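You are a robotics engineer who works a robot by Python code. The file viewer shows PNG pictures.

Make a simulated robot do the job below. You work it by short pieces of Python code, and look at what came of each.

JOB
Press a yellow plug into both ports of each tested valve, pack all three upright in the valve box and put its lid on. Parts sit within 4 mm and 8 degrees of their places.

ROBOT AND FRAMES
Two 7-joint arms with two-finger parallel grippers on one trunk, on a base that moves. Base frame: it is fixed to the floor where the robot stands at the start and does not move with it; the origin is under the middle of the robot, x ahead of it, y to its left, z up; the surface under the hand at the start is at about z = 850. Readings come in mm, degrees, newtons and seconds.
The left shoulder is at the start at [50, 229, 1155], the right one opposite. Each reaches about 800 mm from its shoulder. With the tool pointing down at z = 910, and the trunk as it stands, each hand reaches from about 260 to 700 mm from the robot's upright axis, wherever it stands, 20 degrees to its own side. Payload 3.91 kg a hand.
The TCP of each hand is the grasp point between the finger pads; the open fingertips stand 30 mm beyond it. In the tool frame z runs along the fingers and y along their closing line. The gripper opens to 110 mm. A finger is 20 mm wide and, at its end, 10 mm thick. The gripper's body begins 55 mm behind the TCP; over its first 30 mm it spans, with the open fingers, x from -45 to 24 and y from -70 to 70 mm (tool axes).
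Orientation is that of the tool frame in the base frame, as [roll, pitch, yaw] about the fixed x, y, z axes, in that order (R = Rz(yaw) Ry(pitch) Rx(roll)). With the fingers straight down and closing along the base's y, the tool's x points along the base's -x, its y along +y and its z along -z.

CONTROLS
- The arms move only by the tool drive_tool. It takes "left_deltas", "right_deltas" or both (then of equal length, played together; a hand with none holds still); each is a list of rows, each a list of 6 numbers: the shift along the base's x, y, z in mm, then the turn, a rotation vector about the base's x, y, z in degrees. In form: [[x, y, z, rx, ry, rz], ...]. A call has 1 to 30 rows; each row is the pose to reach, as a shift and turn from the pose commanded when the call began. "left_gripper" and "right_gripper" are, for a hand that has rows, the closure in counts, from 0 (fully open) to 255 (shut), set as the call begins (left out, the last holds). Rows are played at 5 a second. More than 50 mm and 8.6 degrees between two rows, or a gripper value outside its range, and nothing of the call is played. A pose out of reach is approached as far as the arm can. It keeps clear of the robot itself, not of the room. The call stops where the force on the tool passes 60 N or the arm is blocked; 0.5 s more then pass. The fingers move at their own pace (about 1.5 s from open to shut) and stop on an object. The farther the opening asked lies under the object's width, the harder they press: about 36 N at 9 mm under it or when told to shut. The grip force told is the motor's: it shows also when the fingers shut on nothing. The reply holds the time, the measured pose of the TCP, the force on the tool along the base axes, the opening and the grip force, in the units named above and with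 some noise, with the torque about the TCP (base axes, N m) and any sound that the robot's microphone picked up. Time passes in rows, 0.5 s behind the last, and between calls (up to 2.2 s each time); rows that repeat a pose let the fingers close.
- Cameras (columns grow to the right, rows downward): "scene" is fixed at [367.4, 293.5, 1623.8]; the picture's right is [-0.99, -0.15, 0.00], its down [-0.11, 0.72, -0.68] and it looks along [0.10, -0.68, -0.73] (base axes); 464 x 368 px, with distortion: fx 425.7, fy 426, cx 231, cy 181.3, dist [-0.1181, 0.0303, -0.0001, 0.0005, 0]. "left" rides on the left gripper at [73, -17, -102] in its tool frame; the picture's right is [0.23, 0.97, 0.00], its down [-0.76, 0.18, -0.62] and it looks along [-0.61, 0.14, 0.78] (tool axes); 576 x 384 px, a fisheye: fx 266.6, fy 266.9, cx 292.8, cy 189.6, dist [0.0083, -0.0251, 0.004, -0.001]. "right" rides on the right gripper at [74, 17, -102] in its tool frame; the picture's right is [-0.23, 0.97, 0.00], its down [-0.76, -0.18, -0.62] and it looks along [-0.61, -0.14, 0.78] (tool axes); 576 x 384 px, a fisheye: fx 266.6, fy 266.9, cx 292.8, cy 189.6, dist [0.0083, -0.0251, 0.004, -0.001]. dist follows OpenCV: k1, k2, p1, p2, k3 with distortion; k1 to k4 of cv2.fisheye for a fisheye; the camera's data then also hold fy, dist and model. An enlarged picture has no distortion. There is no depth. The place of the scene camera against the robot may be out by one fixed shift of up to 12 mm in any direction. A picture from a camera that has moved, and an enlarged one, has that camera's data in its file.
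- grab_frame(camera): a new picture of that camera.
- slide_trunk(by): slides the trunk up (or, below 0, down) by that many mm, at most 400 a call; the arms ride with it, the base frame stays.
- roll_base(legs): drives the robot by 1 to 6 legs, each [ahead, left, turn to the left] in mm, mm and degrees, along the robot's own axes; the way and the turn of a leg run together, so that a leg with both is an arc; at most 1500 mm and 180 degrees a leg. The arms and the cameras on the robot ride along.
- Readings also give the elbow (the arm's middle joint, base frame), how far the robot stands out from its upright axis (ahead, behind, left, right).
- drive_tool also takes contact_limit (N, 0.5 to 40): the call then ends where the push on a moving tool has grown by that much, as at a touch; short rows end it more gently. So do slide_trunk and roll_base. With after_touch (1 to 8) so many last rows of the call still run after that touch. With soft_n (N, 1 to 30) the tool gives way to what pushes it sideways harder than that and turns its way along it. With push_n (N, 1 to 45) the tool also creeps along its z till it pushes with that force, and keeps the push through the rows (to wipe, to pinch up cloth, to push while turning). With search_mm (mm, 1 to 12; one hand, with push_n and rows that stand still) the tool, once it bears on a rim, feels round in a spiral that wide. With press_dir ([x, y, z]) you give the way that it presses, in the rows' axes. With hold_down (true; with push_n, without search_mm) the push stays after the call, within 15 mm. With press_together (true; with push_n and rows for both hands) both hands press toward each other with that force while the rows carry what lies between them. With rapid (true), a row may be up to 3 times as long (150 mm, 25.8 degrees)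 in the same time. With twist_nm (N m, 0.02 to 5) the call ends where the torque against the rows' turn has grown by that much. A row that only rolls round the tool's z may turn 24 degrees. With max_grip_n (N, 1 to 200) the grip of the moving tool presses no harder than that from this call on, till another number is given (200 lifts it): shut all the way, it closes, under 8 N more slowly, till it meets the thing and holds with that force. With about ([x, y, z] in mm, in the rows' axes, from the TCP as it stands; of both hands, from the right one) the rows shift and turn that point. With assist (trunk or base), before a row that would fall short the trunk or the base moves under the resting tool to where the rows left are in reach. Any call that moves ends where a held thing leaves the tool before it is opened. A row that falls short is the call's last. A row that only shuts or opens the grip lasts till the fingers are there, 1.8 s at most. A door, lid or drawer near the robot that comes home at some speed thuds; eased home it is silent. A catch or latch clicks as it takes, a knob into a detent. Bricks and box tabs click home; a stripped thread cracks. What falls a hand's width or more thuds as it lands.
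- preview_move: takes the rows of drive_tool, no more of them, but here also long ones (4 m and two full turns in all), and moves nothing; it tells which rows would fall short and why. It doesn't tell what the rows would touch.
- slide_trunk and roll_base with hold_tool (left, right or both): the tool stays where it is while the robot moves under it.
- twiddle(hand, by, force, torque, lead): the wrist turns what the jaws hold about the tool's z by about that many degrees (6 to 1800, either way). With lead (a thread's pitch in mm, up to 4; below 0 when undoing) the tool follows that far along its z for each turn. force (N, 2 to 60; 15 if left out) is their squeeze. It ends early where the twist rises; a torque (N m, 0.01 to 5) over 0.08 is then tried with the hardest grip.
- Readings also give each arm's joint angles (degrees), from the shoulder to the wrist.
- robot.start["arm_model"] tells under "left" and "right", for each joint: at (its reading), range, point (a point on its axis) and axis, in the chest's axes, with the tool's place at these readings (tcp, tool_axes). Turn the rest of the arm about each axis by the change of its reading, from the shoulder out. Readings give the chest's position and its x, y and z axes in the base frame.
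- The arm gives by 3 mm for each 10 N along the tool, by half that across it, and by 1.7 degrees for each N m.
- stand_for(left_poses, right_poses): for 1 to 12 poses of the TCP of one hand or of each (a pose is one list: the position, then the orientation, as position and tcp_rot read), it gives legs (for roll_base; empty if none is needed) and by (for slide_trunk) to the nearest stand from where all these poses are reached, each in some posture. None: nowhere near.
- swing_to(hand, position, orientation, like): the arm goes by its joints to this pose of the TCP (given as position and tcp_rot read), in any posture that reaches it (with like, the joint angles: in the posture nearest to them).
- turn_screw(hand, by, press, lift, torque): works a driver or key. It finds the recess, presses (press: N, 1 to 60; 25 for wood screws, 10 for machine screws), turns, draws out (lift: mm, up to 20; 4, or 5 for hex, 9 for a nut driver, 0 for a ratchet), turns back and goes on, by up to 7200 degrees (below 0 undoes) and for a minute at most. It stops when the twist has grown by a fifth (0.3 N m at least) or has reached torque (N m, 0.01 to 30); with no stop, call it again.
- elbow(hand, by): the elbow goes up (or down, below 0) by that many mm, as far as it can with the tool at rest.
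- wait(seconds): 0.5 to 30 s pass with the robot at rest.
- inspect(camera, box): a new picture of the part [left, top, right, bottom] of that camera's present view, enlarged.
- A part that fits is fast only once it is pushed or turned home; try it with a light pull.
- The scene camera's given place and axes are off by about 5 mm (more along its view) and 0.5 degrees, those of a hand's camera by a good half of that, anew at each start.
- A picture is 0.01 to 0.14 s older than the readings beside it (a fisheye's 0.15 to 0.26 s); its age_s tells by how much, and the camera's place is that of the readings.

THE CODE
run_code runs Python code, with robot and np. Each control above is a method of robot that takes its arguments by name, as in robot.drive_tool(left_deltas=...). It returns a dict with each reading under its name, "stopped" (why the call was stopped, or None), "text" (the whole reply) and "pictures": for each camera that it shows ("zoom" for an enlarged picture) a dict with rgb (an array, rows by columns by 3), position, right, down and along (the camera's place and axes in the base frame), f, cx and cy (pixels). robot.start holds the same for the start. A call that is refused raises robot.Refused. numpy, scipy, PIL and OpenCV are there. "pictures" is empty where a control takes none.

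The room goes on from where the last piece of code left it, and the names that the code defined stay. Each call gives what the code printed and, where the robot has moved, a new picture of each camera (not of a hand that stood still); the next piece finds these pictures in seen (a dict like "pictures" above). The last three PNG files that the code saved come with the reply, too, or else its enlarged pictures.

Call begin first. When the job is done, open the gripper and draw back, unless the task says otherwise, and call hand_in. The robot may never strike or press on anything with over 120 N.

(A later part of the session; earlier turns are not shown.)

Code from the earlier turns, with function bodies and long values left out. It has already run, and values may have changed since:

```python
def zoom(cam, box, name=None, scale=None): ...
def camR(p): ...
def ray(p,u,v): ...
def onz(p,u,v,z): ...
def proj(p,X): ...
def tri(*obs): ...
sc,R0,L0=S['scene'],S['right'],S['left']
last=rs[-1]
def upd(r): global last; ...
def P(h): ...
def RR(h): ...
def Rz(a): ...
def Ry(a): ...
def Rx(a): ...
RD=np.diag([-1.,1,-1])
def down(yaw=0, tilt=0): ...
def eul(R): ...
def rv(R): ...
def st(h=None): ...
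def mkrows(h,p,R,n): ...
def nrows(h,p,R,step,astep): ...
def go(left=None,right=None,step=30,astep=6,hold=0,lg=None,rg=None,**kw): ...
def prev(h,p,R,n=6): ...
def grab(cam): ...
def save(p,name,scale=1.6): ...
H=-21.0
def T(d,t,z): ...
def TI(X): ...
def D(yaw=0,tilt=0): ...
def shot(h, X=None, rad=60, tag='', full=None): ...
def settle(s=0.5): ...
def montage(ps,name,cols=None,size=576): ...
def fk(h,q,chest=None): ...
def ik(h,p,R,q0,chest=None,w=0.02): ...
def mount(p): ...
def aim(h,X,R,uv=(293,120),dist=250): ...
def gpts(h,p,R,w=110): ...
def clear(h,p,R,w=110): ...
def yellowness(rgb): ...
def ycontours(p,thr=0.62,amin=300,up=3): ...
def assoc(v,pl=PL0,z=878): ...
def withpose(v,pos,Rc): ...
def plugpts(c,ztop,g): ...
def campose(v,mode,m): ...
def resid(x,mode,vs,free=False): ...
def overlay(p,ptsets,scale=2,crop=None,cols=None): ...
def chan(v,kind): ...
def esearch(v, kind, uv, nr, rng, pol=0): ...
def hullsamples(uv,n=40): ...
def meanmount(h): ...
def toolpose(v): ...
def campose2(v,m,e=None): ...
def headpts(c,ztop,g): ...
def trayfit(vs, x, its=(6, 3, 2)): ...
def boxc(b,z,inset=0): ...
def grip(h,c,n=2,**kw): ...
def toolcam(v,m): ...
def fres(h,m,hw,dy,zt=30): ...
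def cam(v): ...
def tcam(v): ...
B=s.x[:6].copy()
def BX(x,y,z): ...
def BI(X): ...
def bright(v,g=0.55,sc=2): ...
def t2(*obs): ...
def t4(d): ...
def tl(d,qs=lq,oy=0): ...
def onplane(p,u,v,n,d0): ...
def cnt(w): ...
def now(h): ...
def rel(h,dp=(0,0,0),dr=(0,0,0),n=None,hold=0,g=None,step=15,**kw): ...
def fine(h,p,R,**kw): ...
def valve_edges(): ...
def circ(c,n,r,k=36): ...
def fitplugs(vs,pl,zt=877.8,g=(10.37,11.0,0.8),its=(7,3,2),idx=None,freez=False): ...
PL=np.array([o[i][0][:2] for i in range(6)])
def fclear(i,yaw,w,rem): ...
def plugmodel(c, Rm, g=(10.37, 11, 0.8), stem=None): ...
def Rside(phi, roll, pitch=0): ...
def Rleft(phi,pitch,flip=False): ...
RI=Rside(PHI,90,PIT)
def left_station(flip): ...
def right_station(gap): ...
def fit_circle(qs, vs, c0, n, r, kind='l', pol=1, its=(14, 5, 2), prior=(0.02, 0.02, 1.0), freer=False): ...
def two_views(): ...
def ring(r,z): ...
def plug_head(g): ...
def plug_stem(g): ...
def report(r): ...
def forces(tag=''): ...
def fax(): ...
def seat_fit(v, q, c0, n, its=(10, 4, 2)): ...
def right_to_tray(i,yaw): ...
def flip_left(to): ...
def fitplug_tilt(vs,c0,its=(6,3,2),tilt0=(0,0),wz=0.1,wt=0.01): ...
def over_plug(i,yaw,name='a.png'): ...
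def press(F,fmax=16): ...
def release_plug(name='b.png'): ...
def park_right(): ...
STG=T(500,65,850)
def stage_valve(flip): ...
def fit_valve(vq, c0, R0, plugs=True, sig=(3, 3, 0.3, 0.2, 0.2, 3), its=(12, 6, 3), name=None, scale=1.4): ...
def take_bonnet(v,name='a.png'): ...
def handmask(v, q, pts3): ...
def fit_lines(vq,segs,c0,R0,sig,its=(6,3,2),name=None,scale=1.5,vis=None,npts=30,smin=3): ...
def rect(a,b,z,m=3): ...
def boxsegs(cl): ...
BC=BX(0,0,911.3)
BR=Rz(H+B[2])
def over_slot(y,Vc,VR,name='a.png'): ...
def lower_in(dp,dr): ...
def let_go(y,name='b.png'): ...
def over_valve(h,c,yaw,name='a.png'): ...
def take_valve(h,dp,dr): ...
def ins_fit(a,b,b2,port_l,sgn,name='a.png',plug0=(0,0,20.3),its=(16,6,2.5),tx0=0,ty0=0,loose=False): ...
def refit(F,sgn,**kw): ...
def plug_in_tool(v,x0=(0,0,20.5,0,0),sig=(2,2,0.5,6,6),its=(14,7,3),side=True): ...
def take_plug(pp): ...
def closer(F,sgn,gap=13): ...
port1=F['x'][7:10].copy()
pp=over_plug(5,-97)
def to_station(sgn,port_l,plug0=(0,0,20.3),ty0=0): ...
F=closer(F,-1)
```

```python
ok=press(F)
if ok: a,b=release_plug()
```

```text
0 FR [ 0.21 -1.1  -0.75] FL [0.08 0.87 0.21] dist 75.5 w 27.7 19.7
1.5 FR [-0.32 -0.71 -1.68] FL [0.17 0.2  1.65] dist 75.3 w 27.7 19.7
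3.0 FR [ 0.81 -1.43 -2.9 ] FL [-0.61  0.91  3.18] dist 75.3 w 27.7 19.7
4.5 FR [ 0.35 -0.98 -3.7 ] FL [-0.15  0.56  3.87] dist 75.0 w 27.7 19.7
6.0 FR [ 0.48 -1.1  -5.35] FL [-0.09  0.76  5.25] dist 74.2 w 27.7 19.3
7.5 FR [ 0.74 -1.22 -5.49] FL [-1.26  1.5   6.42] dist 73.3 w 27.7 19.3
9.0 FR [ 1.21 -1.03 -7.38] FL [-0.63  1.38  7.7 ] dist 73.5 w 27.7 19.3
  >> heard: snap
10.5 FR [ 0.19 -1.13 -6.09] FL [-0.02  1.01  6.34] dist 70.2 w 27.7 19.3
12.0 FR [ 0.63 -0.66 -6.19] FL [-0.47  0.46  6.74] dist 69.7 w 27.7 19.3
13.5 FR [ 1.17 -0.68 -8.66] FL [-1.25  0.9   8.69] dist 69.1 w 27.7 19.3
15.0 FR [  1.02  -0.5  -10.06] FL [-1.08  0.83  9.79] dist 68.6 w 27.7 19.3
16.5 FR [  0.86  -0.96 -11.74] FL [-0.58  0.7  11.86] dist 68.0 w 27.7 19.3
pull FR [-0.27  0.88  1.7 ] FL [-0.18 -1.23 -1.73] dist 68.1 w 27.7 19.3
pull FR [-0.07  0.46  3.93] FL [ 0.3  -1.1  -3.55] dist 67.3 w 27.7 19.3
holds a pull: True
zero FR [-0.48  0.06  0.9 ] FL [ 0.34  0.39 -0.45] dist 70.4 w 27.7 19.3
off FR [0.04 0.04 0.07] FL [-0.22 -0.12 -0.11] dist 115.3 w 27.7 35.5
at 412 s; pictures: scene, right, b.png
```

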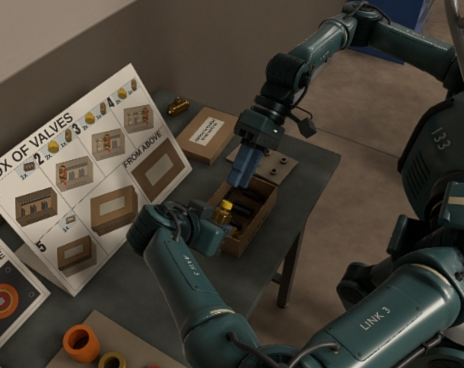

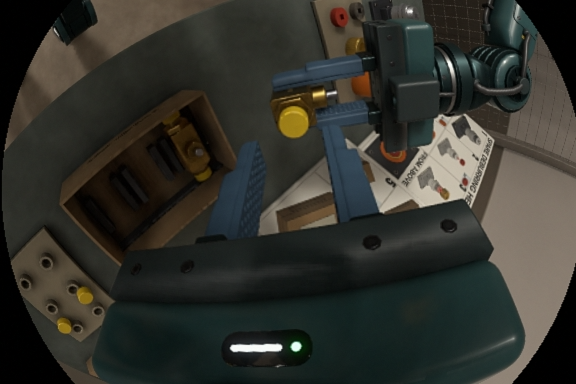

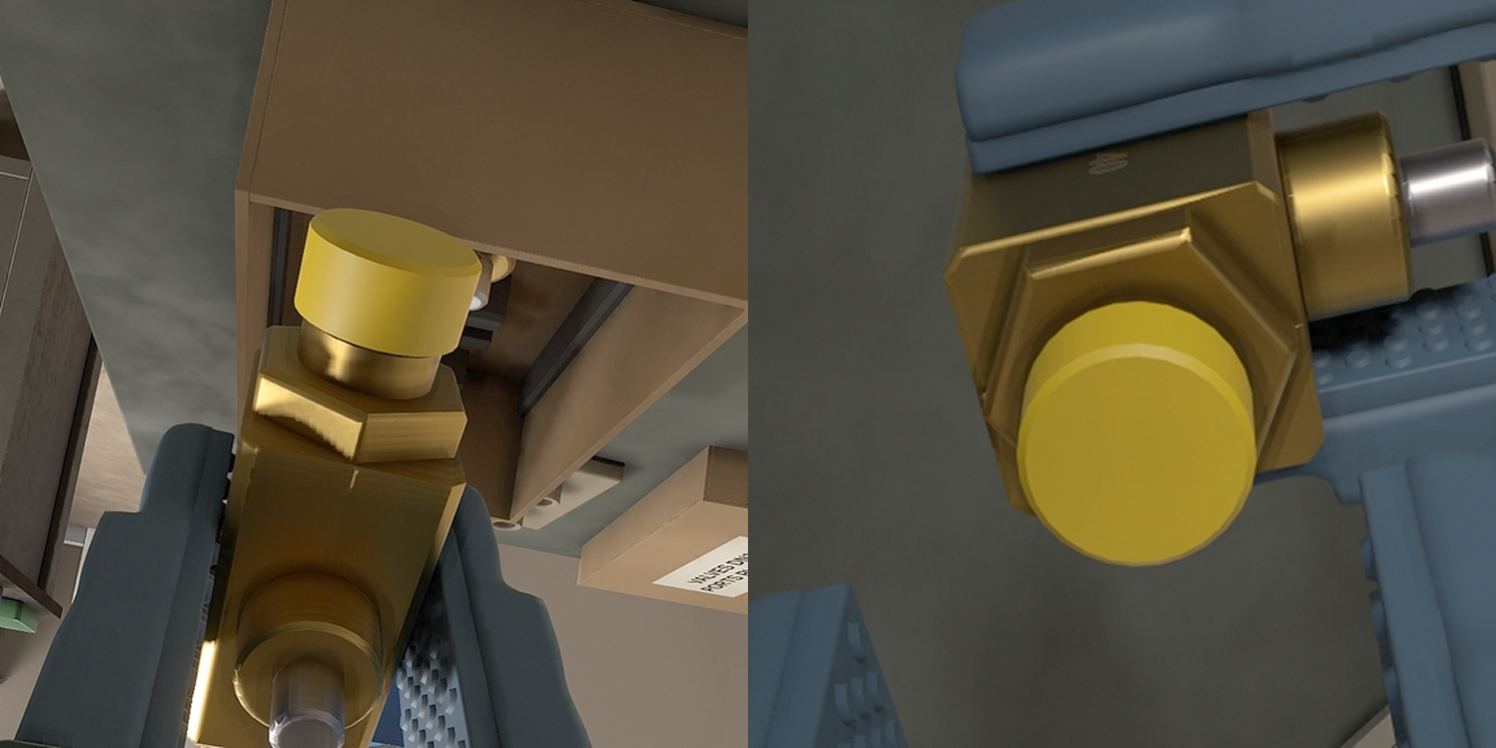

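```python
def take_bonnet(v,xoff=0,name='b.png'):
    c,R=fit_valve([(v,cam(v))],STG+[0,0,16]+Rz(H)@[xoff,0,0],Rz(H+B[2]),its=(16,9,5,3),name='c.png',scale=1); tp,tR=toolpose(v)
    Rt=down(np.degrees(np.arctan2(R[1,0],R[0,0])))
    print(' to bonnet',c+[0,0,47.7]-tp,rv(Rt@tR.T))
    rel('left',c+[0,0,47.7]-tp,rv(Rt@tR.T),n=2,hold=2); grip('left',255,3); st('left')
    assert 17<last['left_width']<20
    rel('left',[0,0,85],n=6); settle(1); st('left')
    v=shot('left',P('left')+RR('left')@[0,0,45],62,'bonnet')
    c,R=fit_valve([(v,tcam(v))],np.array([0,0,47.7]),RD,sig=(2,0.5,0.7,0.3,1.5,2),name=name,scale=1)
    print('in hand',c,rv(R@RD.T)); return c,R
park_right()
v=stage_valve(1)
Vc,VR=take_bonnet(v,1.7)
dp,dr=over_slot(0,Vc,VR)
```

```text
!! left off by 3.5 mm 0.3 deg
  !! left off by 3.2 mm 0.6 deg
  fine left [  0.28   1.88 -69.04] [ 0.06  0.11 -0.17]
left [ 491.1 -117.6  890.5] [-180.     0.2  158.4] F [-0.17, 0.0, -4.42] w 27.7 g 35.8 q [98.8, 56.6, -118.2, 107.0, -91.5, 68.6, -131.3]
left [ 490.6 -116.7  882.4] [-180.     0.2  158.4] F [-0.71, 0.86, 2.57] w 27.7 g 35.8 q [97.6, 56.4, -118.5, 106.5, -92.4, 67.5, -131.3]
  valve fit [-0.78  1.13  0.38  0.11 -0.03  0.25] med 0.56
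 to bonnet [ 1.18 -0.78  3.21] [0.08 0.15 0.08]
left [ 491.8 -117.7  912.3] [-179.9   -0.3  158.2] F [-0.02, 0.0, 0.23] w 18.4 g 36.0 q [100.6, 57.3, -116.3, 107.3, -89.3, 71.8, -132.4]
left [ 491.6 -117.8  998.2] [-179.7   -0.3  158.3] F [0.06, -0.02, -4.44] w 18.3 g 35.9 q [109.0, 59.1, -111.4, 108.9, -82.0, 82.3, -133.5]
  valve fit [-0.02 -0.17  0.35  0.31 -0.3   0.2 ] med 0.79
in hand [ 0.02 -0.17 47.35] [-0.31 -0.3  -0.2 ]
  !! left off by 2.3 mm 0.3 deg
  fine left [ -0.34  -1.13 -15.59] [-0.08 -0.03 -0.37]
  line fit [-0.51 -0.15  0.16 -0.   -0.01 -0.1 ] med 0.21 173
valve in box frame [ 0.74  0.2  22.26] [ 0.05  0.17 -0.09]
at 447 s; pictures: scene, right, left, c.png, b.png, a.png
```

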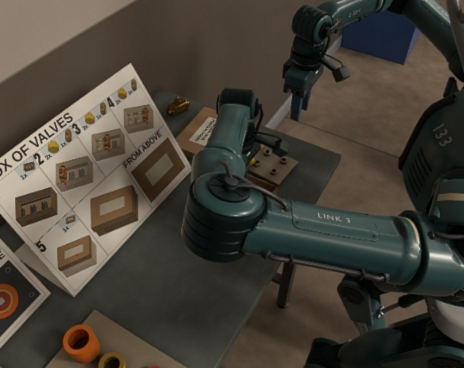

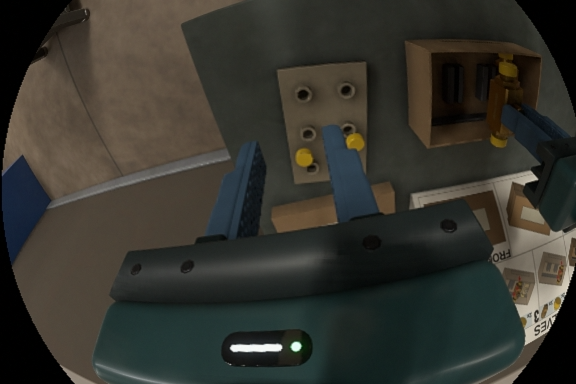

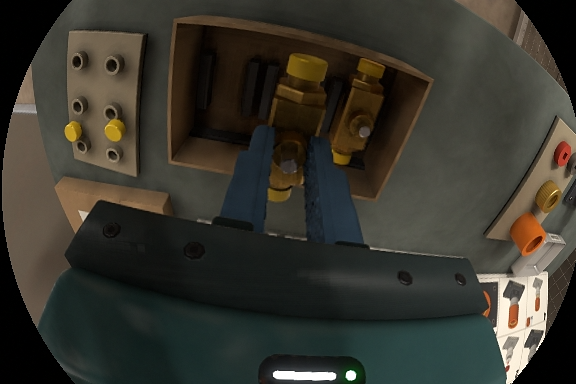

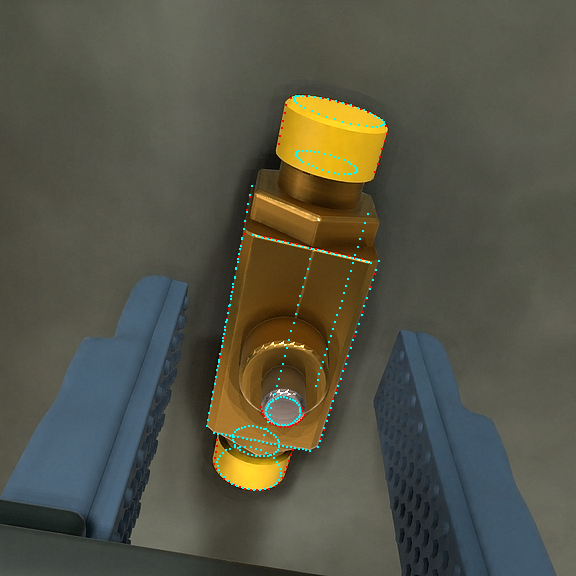

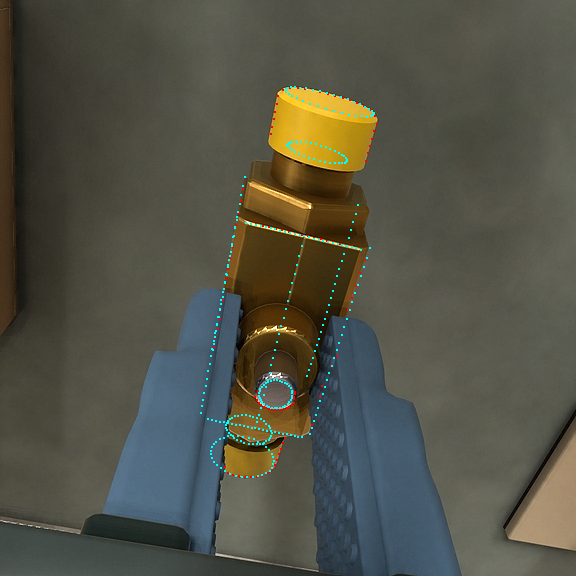

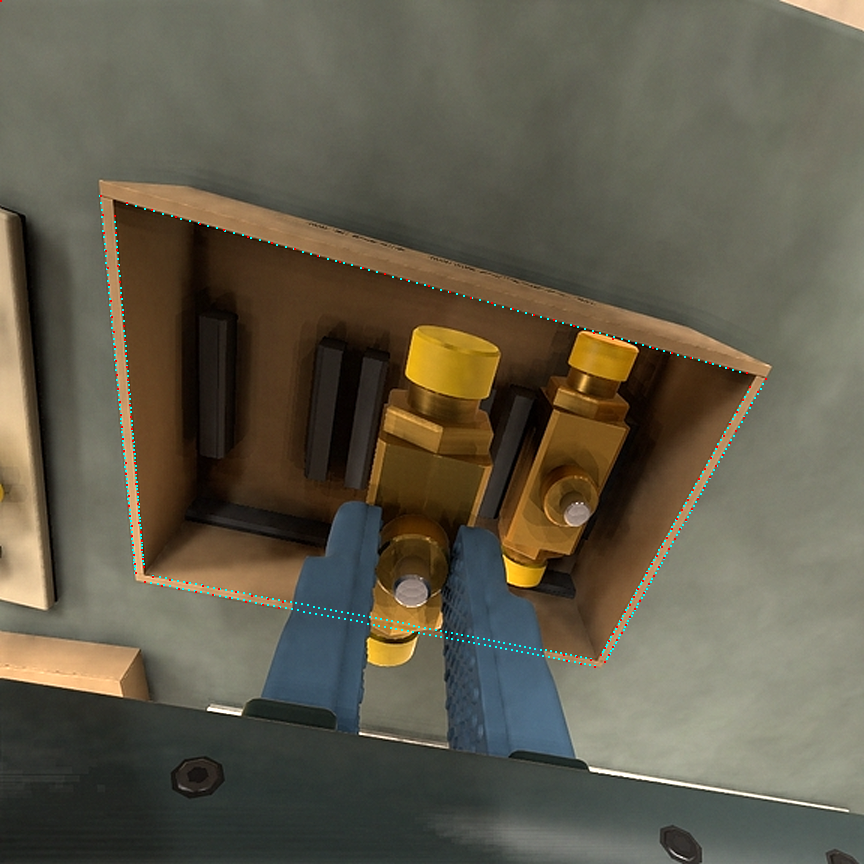

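```python
def check_packed(v,ys):
    q=cam(v); c,R=fit_lines([(v,q)],boxsegs,BC,BR,(2,2,0.5,0.05,0.05,1))
    for y in ys:
        c2,R2=fit_valve([(v,q)],c+R@[0,y,-42.3],R,its=(8,4,2),sig=(3,3,0.3,0.3,0.3,3)); print('slot',y,'valve at',(c2-c)@R,'turn',rv(R.T@R2))
ok=lower_in(dp,dr); print(ok)
if ok: v=let_go(0); check_packed(v,[55,0])
```

```text
left [ 439.1 -297.3  936.5] [-179.7   -0.4  157.8] F [-0.1, -0.19, -4.36] w 18.3 g 35.8 q [100.7, 27.5, -111.3, 99.9, -82.7, 72.4, -111.9]
left [ 438.5 -296.8  921.2] [-179.8   -0.4  157.8] F [0.14, -0.01, -4.37] w 18.3 g 35.7 q [99.1, 27.2, -112.1, 99.4, -84.2, 71.1, -111.7]
   920.0 [-0.42, 0.16, -4.16]
   919.4 [-0.08, 0.11, -4.76]
   916.9 [-0.45, 0.07, -4.3]
   916.3 [0.39, 0.2, -3.78]
   916.3 [-0.29, 0.26, -0.38]
True
left [ 439.5 -297.   916.3] [-179.8   -0.2  157.9] F [-0.23, 0.01, -0.63] w 27.1 g 0.0 q [98.5, 27.0, -112.3, 99.2, -84.8, 70.6, -111.7]
  line fit [-0.29 -0.47  0.93  0.   -0.01 -0.25] med 0.29 169
  valve fit [-0.37  0.22 -0.06 -0.11  0.05 -0.1 ] med 0.48
slot 55 valve at [ -0.37  55.22 -42.36] turn [-0.11  0.05 -0.1 ]
  valve fit [ 0.39 -1.15 -0.05 -0.06  0.11 -0.06] med 0.41
slot 0 valve at [  0.39  -1.15 -42.35] turn [-0.06  0.11 -0.06]
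at 465 s; pictures: scene, left, b.png
```

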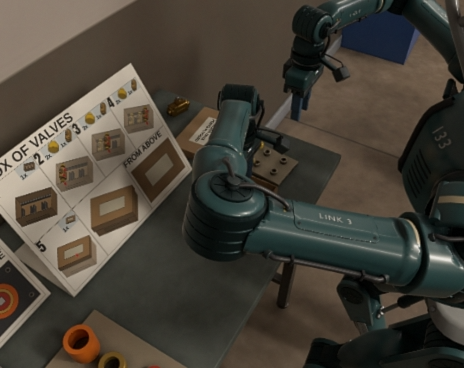

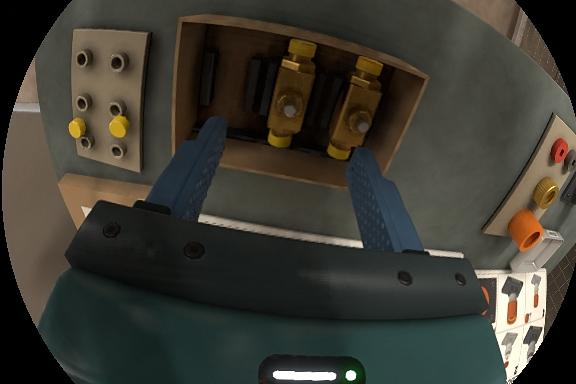

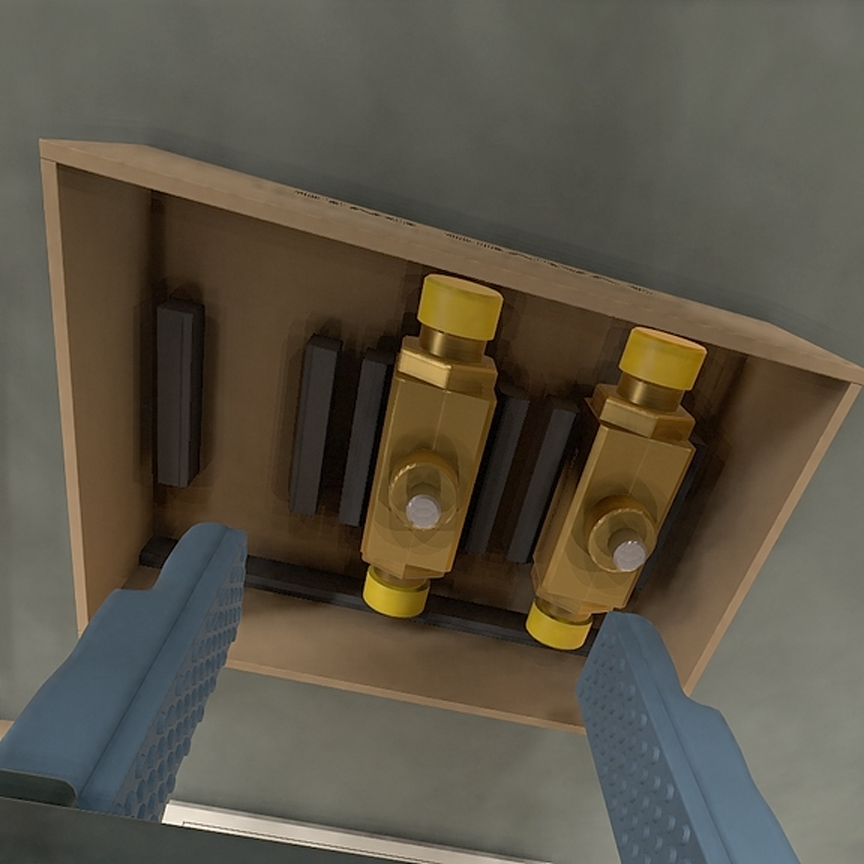

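```python
print('leg',TI(onz(sc,283,306,0)))
VCc=T(858.7,-381.4,866); VCyaw=H+72.5-180
for bd,bt,hd,dz in [(69,-214,40,0),(69,-214,50,0),(69,-214,50,-60),(69,-214,60,0),(69,-260,45,0),(69,-260,45,-60)]:
    ch=(T(bd,bt,1155+dz),Rz(H+hd))
    for z in (17,110):
        q,e,m=ik('right',VCc+[0,0,z],down(VCyaw),[95,50,-95,50,-85,85,-60],ch); print(bd,bt,hd,dz,z,q.round(),round(e,1),round(m))
go(left=(T(400,0,1080),D(10,0)),lg=cnt(50))
go(left=(T(380,0,1100),D(0,-30))); settle()
f=shot('left'); save(bright(f,.7,2),'a.png',1)
```

```text
leg [ 456.14 -409.41    0.  ]
69 -214 40 0 17 [ 80.  49. -93.  15. -81.  81. -67.] 0.1 13
69 -214 40 0 110 [ 93.  54. -97.  24. -85.  90. -62.] 0.0 22
69 -214 50 0 17 [ 81.  73. -98.  37. -78.  77. -60.] 0.0 35
69 -214 50 0 110 [ 96.  76. -97.  41. -88.  90. -57.] 0.0 25
69 -214 50 -60 17 [ 91.  76. -98.  41. -85.  86. -58.] 0.0 29
69 -214 50 -60 110 [106.  74. -96.  38. -94.  99. -59.] 0.0 16
69 -214 60 0 17 [  84.   90. -106.   44.  -74.   75.  -60.] 0.0 40
69 -214 60 0 110 [ 96.  93. -92.  47. -93.  92. -58.] 0.0 23
69 -260 45 0 17 [ 81.  59. -96.  31. -81.  79. -56.] 0.0 29
69 -260 45 0 110 [ 95.  62. -97.  36. -86.  90. -54.] 0.0 25
69 -260 45 -60 17 [ 90.  62. -97.  36. -84.  86. -54.] 0.0 29
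69 -260 45 -60 110 [102.  60. -98.  33. -89.  97. -55.] 0.0 18
  !! left off by 2.8 mm 0.3 deg
at 469 s; pictures: scene, left, a.png
```

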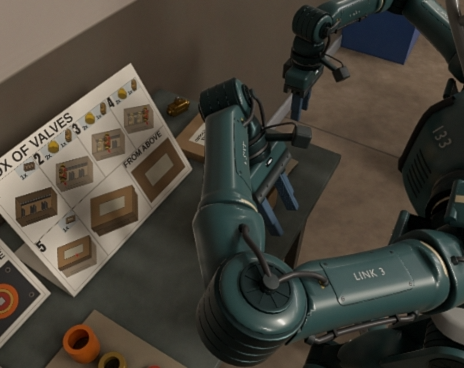

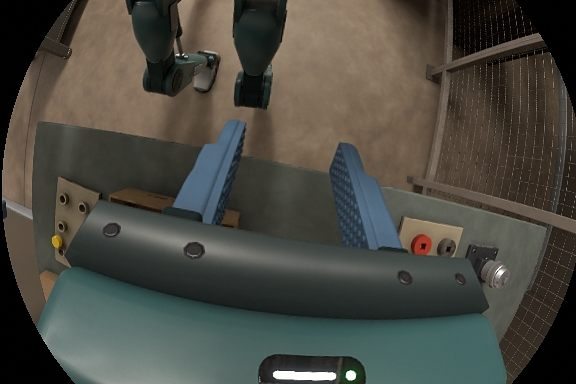

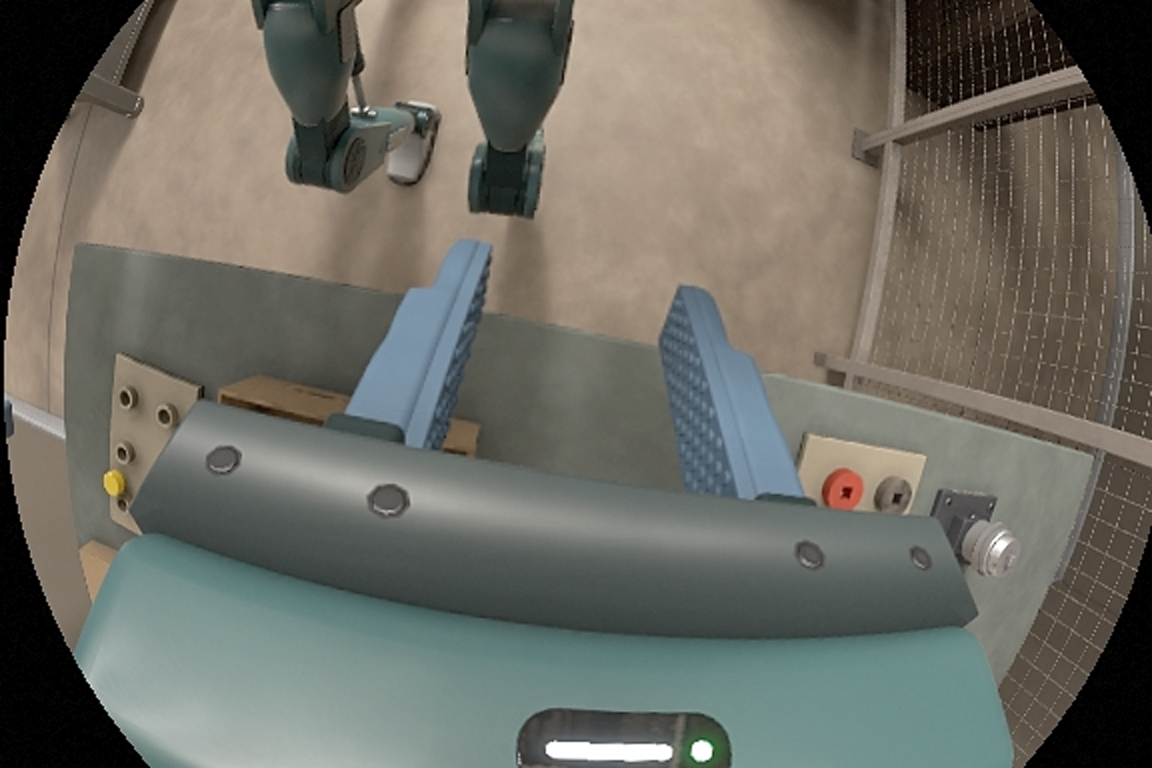

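```python
go(left=(T(400,0,1100),D(0,0)),right=(T(650,-370,1020),D(-70,0)),rg=cnt(46))
r=upd(robot.roll_base(legs=[[0,0,48]],hold_tool='right')); report(r); st(); print(TI(np.r_[last['robot x, y, heading'][:2],0]),last['robot x, y, heading'],last['stands out'],TI(last['right_elbow']))
prev('right',VCc+[0,0,110],down(VCyaw))
```

```text
!! right off by 2.3 mm 0.4 deg
left [ 185.6  117.1 1099.7] [ 179.9   -0.2 -153.1] F [0.0, 0.4, 0.3] w 49.7 g 0.1 q [124.0, 58.6, -101.9, 127.3, -65.6, 93.5, -112.8]
right [ 475.4 -577.6 1021.3] [-179.9   -0.3   89.4] F [0.4, 0.1, -0.3] w 46.6 g 0.0 q [111.2, 107.7, -97.5, 110.0, -91.4, 104.0, -59.6]
[  69.06 -214.5     0.  ] [-12.4, -225.0, 27.1] [376.0, 295.0, 545.0, 590.0] [ 451.42 -582.19 1139.  ]
every row is in reach
at 479 s; pictures: scene, right, left
```

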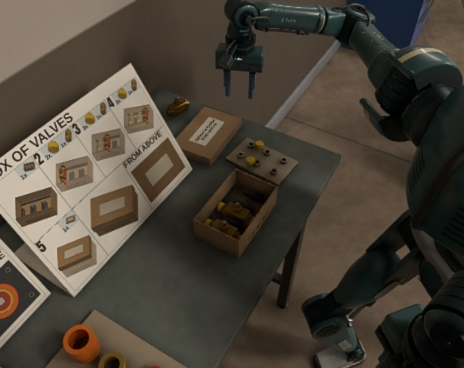

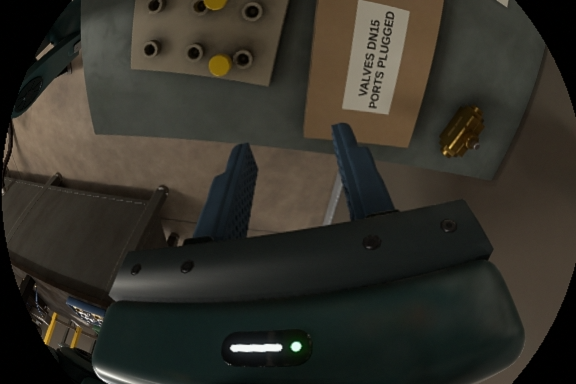

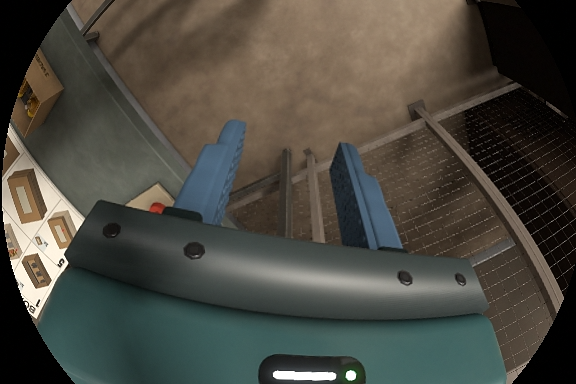

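```python
dp,dr=over_valve('right',VCc,VCyaw); print(dp,dr)
```

```text
fine right [ -1.31   0.51 -29.63] [ 0.04  0.2  -0.18]
right [ 663.7 -663.2  944.4] [-179.8    0.2   51.2] F [-0.15, 0.17, 0.07] w 46.6 g 0.1 q [91.8, 72.1, -103.5, 39.3, -80.6, 83.3, -57.5]
  valve fit [-0.65  0.67  0.15  0.05 -0.05 -0.29] med 0.48
valve at [ 859.53 -380.98  866.15] -107.7854650419691
[  2.79  -0.44 -60.38] [ 0.03 -0.3   0.09]
at 483 s; pictures: scene, right, a.png
```

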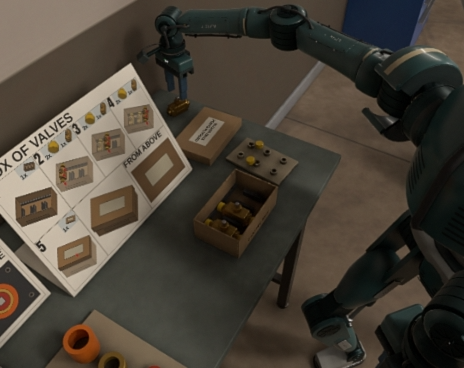

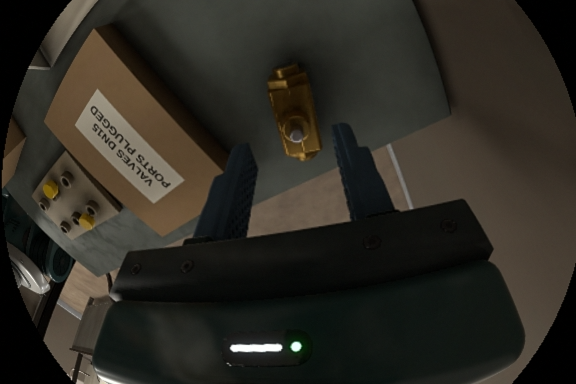

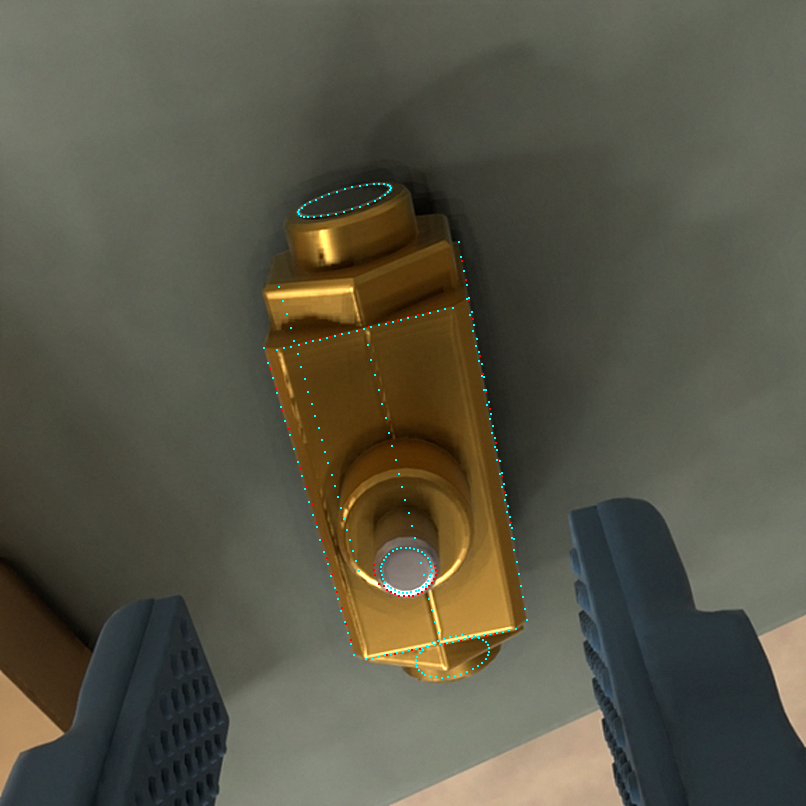

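```python
Vh=take_valve('right',dp,dr)
if Vh is not None:
    go(right=(T(650,-370,1005),D(-70,0)),step=25)
    r=upd(robot.roll_base(legs=[[0,0,-48]],hold_tool='right')); report(r); st(); print(TI(np.r_[last['robot x, y, heading'][:2],0]),last['robot x, y, heading'])
    prev('right',T(628,-165,990),D(0,0)); print(ik('right',T(628,-165,883),D(0,0),last['right_joint angles']))
```

```text
right [ 667.7 -663.1  992.6] [179.8   0.   51.1] F [0.21, 0.16, -4.19] w 27.8 g 36.0 q [101.3, 72.0, -106.0, 39.4, -83.7, 89.1, -57.3]
  valve fit [-0.33 -0.07 -0.4  -0.02 -0.05  0.1 ] med 0.47
in hand [ 0.33 -0.07 17.9 ] [ 0.02 -0.05 -0.1 ]
  !! right off by 2.6 mm 0.3 deg
left [ 373.5 -144.7 1099.6] [179.9  -0.2 158.6] F [0.2, 0.6, 0.4] w 49.7 g 0.0 q [123.7, 58.6, -102.1, 127.5, -66.0, 93.2, -112.7]
right [ 468.8 -580.  1005.2] [-179.9   -0.3   88.7] F [0.8, -0.3, -4.3] w 27.8 g 36.2 q [98.8, 24.4, -101.3, 66.1, -79.3, 86.3, -69.3]
[  72.25 -209.42    0.  ] [-7.6, -221.4, -21.1]
every row is in reach
(array([  84.15,   -9.61, -103.24,   39.43,  -84.19,   77.75, -131.  ]), np.float64(0.031161481297645104), 13.387201283263723)
at 500 s; pictures: scene, right, left, b.png
```

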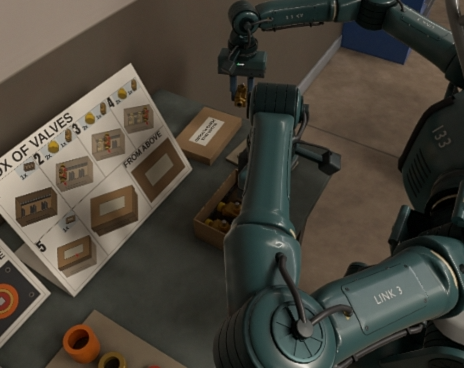

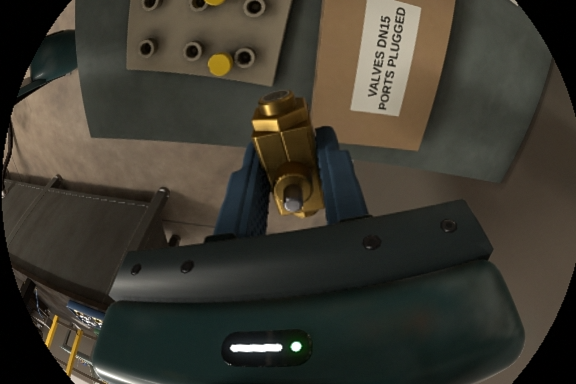

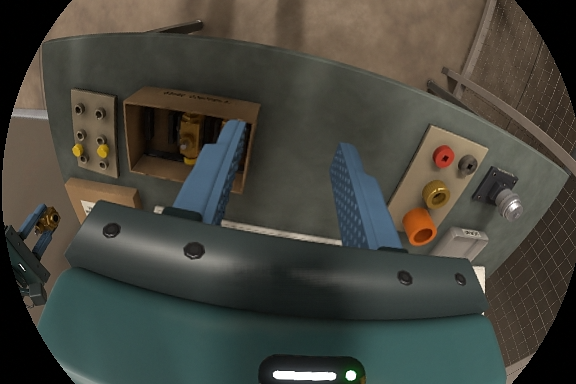

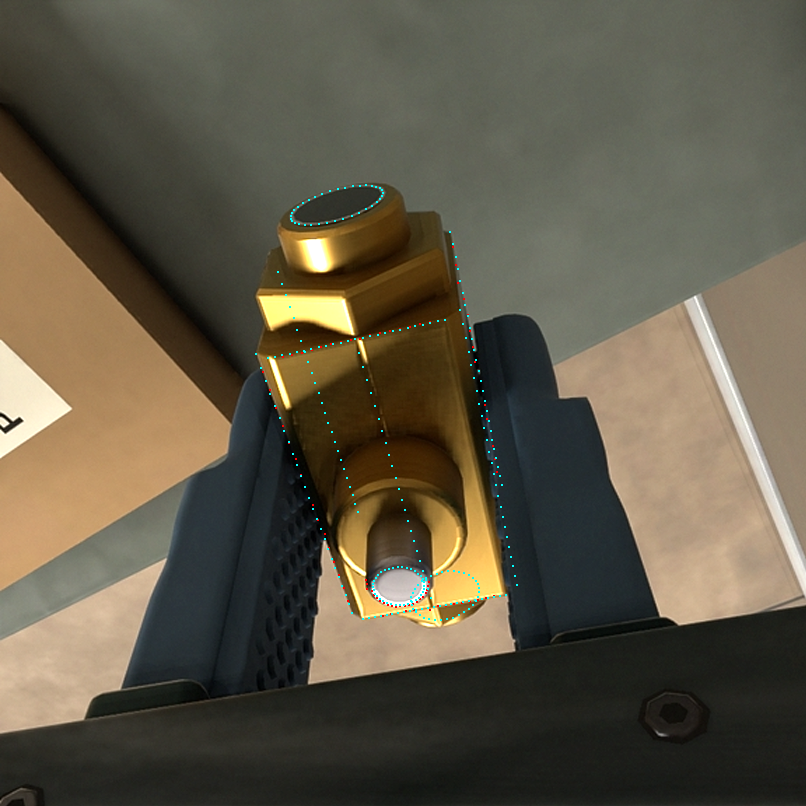

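```python
go(left=(T(440,130,1080),D(10,0)))
PC=T(630,-180,866)
go(right=(T(630,-290,1000),D(0,0)),step=25); go(right=(PC+[0,0,125],D(0,0)),step=25); settle()
fine('right',PC+[0,0,17.9+8],D(0,0),contact_limit=4); settle(); st('right')
for i in range(12):
    rel('right',[0,0,-1.5 if i else -5],n=1,hold=3); fz=last['right_mean force'][2]
    if fz>-0.7: break
st('right'); grip('right',cnt(46),3); rel('right',[0,0,110],n=8); settle()
v=shot('right',PC,55,'C'); VBc,VBR=fit_valve([(v,cam(v))],PC,Rz(H),plugs=False,its=(14,8,4,2),name='b.png',scale=1); VByaw=np.degrees(np.arctan2(VBR[1,0],VBR[0,0])); print(TI(VBc),VByaw-H)
go(right=(T(560,-400,1030),D(0,0)))
go(left=(T(560,-100,1030),D(0,0)))
dp,dr=over_valve('left',VBc,VByaw); print(dp,dr)
```

```text
!! right off by 3.3 mm 0.1 deg
  !! right off by 2.4 mm 0.2 deg
  fine right [  1.28  -0.37 -99.89] [ 0.12  0.06 -0.02]
right [ 523.2 -391.7  892. ] [-179.9    0.1  159.1] F [0.01, 0.45, -4.52] w 27.8 g 36.8 q [84.4, -6.2, -100.5, 43.7, -86.8, 79.1, -130.1]
right [ 522.4 -393.9  883.8] [180.   -0.1 159.1] F [0.05, -0.52, 1.85] w 27.8 g 36.0 q [83.6, -6.1, -100.7, 43.3, -86.9, 78.5, -130.5]
  valve fit [-0.86 -0.27 -0.02 -0.04  0.06 -0.06] med 0.27
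[ 629.14 -180.27  865.98] -0.05860882453185923
  !! right off by 2.5 mm 0.2 deg
  !! left off by 3.6 mm 0.2 deg
  !! left off by 2.2 mm 0.4 deg
  fine left [ -1.21   1.85 -29.09] [-0.21  0.15  0.33]
left [ 521.6 -393.7  944.5] [179.9  -0.3 159.2] F [0.09, 0.31, -0.07] w 46.7 g 0.1 q [93.4, 7.9, -104.2, 60.3, -79.9, 80.1, -128.7]
  valve fit [-1.49  0.52  0.15  0.11  0.06  0.26] med 0.71
valve at [ 627.65 -179.75  866.13] 0.20459596191665952
[ -0.21   1.11 -60.29] [-0.22 -0.3   0.06]
at 527 s; pictures: scene, right, left, b.png, a.png
```

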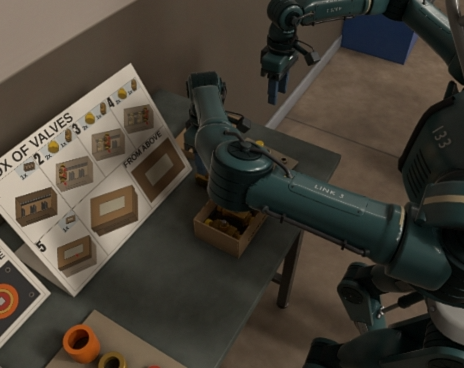

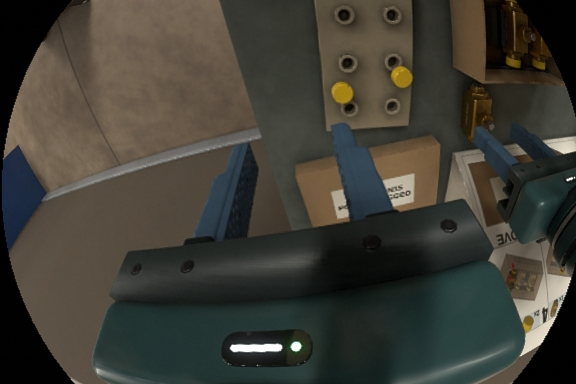

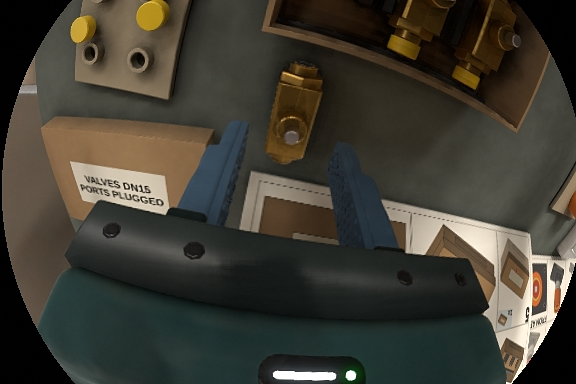

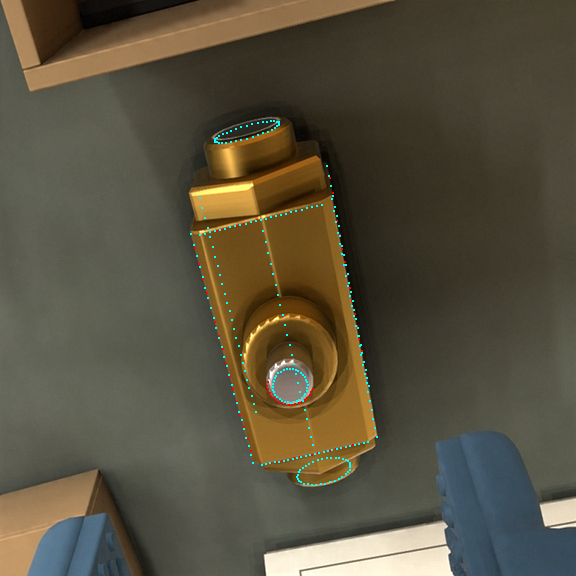

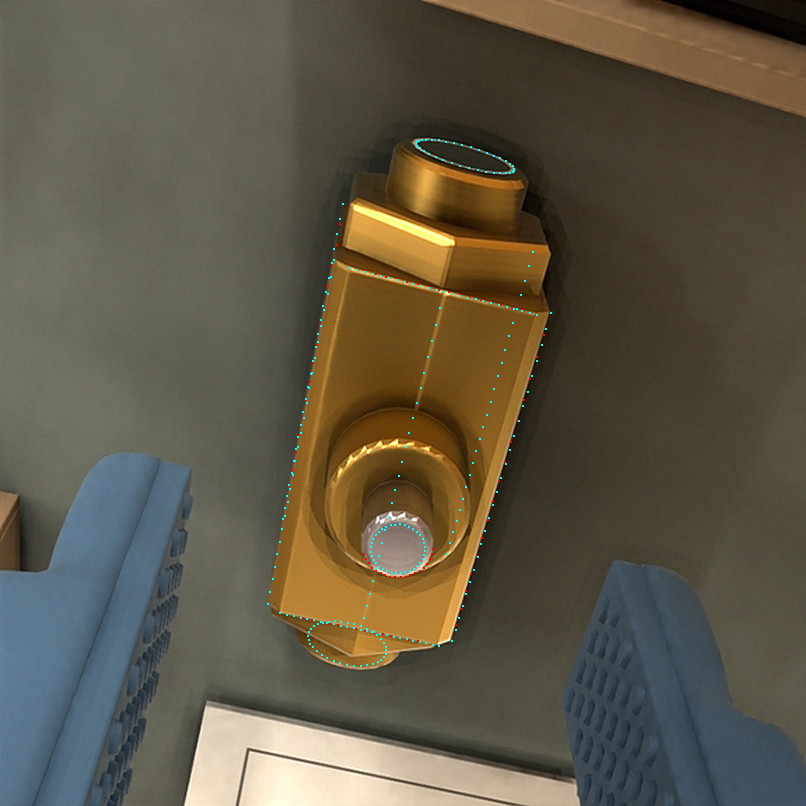

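```python
Vh=take_valve('left',dp,dr)
if Vh is not None:
    go(left=(T(520,-40,1010),D(45,0))); go(left=left_station(0))
    go(right=(T(*PL[3],1020),D(15,-8))); pp=over_plug(3,15); st()
```

```text
left [ 523.9 -392.1  994.6] [179.9   0.1 159.1] F [-0.35, -0.05, -4.19] w 27.5 g 36.4 q [99.5, 8.3, -104.2, 61.0, -75.6, 83.5, -129.1]
  valve fit [-0.58 -0.07 -1.5   0.05  0.67  0.2 ] med 0.56
in hand [ 0.58 -0.07 19.  ] [-0.05  0.67 -0.2 ]
  !! right off by 2.9 mm 0.3 deg
  fine right [ -7.2   -0.61 -36.57] [ 0.1   0.44 -0.01]
plug seen at [ 571.14 -284.85  878.83   -2.99   11.79] 0.3 vs [ 572.22 -284.37  878.84   -3.     11.8 ] in tool [ 1.39 -0.21 43.03]
left [ 465.3 -155.8 1001.7] [ 179.8  -45.3 -116. ] F [0.27, 0.01, -4.3] w 27.5 g 36.3 q [95.6, 70.3, -102.6, 103.3, -45.9, 65.5, -75.3]
right [ 441.7 -471.9  921. ] [-180.   -12.3  174.2] F [-0.1, 0.02, -0.22] w 30.2 g 0.0 q [88.8, 13.0, -100.0, 66.0, -79.4, 90.0, -143.0]
at 544 s; pictures: scene, right, left, b.png, a.png
```

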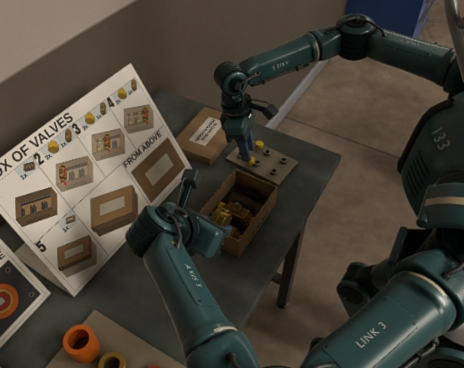

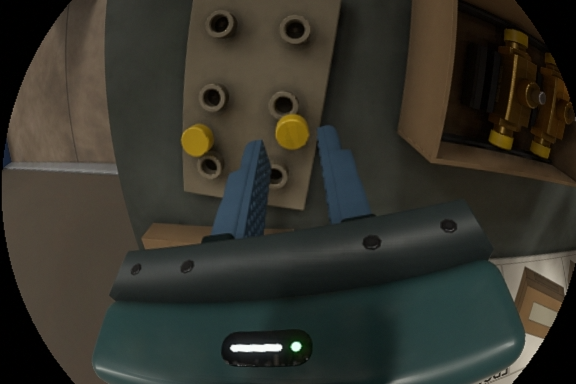

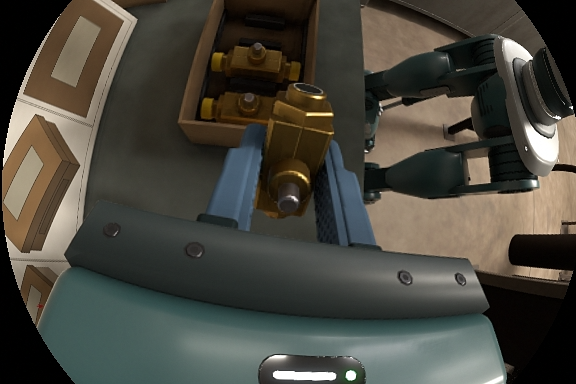

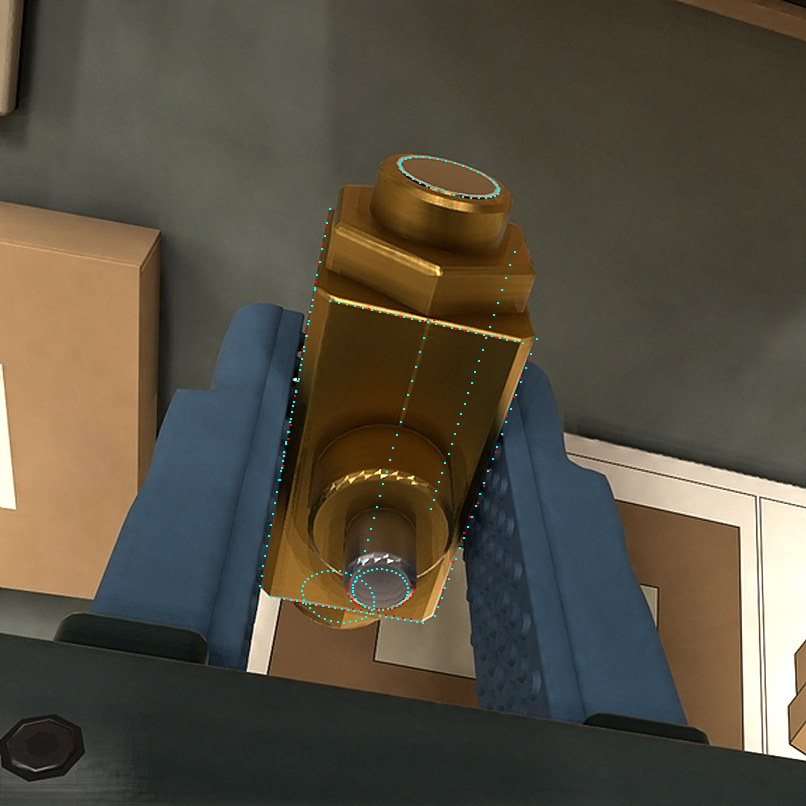

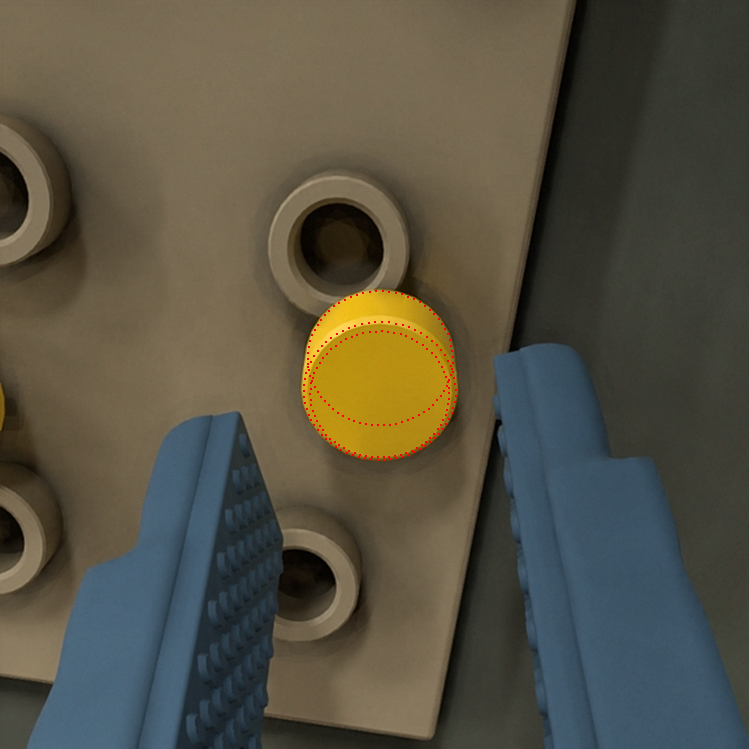

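```python
xp=take_plug(pp)
if last['right_width']<20.1 and last['right_width']>18.5:
    F=to_station(1,Vh[0]+[37,0,-0.3],plug0=(xp[0],0,xp[2]))
    F=refit(F,1,loose=True)
```

```text
plug in tool [ 0.13  1.36 20.08 -0.77  2.5 ] 0.24
  plug in tool [-0.02  0.2  20.24 -0.94  2.23] 0.21
right [ 435.4 -470.3  898.4] [179.7 -12.5 174.1] F [0.08, -0.1, 0.46] w 19.4 g 32.8 q [86.7, 13.7, -100.7, 67.2, -80.6, 87.8, -142.6]
held [-0.69  0.19 19.83  4.18 -5.55] 0.43 19.4 32.7
  !! right off by 6.5 mm 0 deg
  !! right off by 8.0 mm 0.3 deg
  !! right off by 2.9 mm 0.2 deg
  fine right [  5.47  10.96 -17.34] [ 0.06 -0.12  0.19]
hands [ 0.68 -1.03 -0.01] plug [-0.71  0.11 19.73] tilt x,y [-0.02 -1.97] port [37.89 -0.34 18.46] med 0.36 {'headR': 43, 'portR': 53, 'portL': 60, 'stemL': 38}
gap 24.88 lateral (right tool) [ 1.16 -0.81 -0.  ] angle [0.29 1.84 0.01]
hands [ 0.79 -0.89  0.08] plug [-0.63  0.16 19.63] tilt x,y [ 0.65 -2.4 ] port [37.95 -0.33 18.25] med 0.41 {'headR': 44, 'portR': 53, 'portL': 60, 'stemL': 38}
gap 24.87 lateral (right tool) [ 1.22 -0.71 -0.  ] angle [-0.37  2.27  0.01]
at 559 s; pictures: scene, right, b.png, a.png
```

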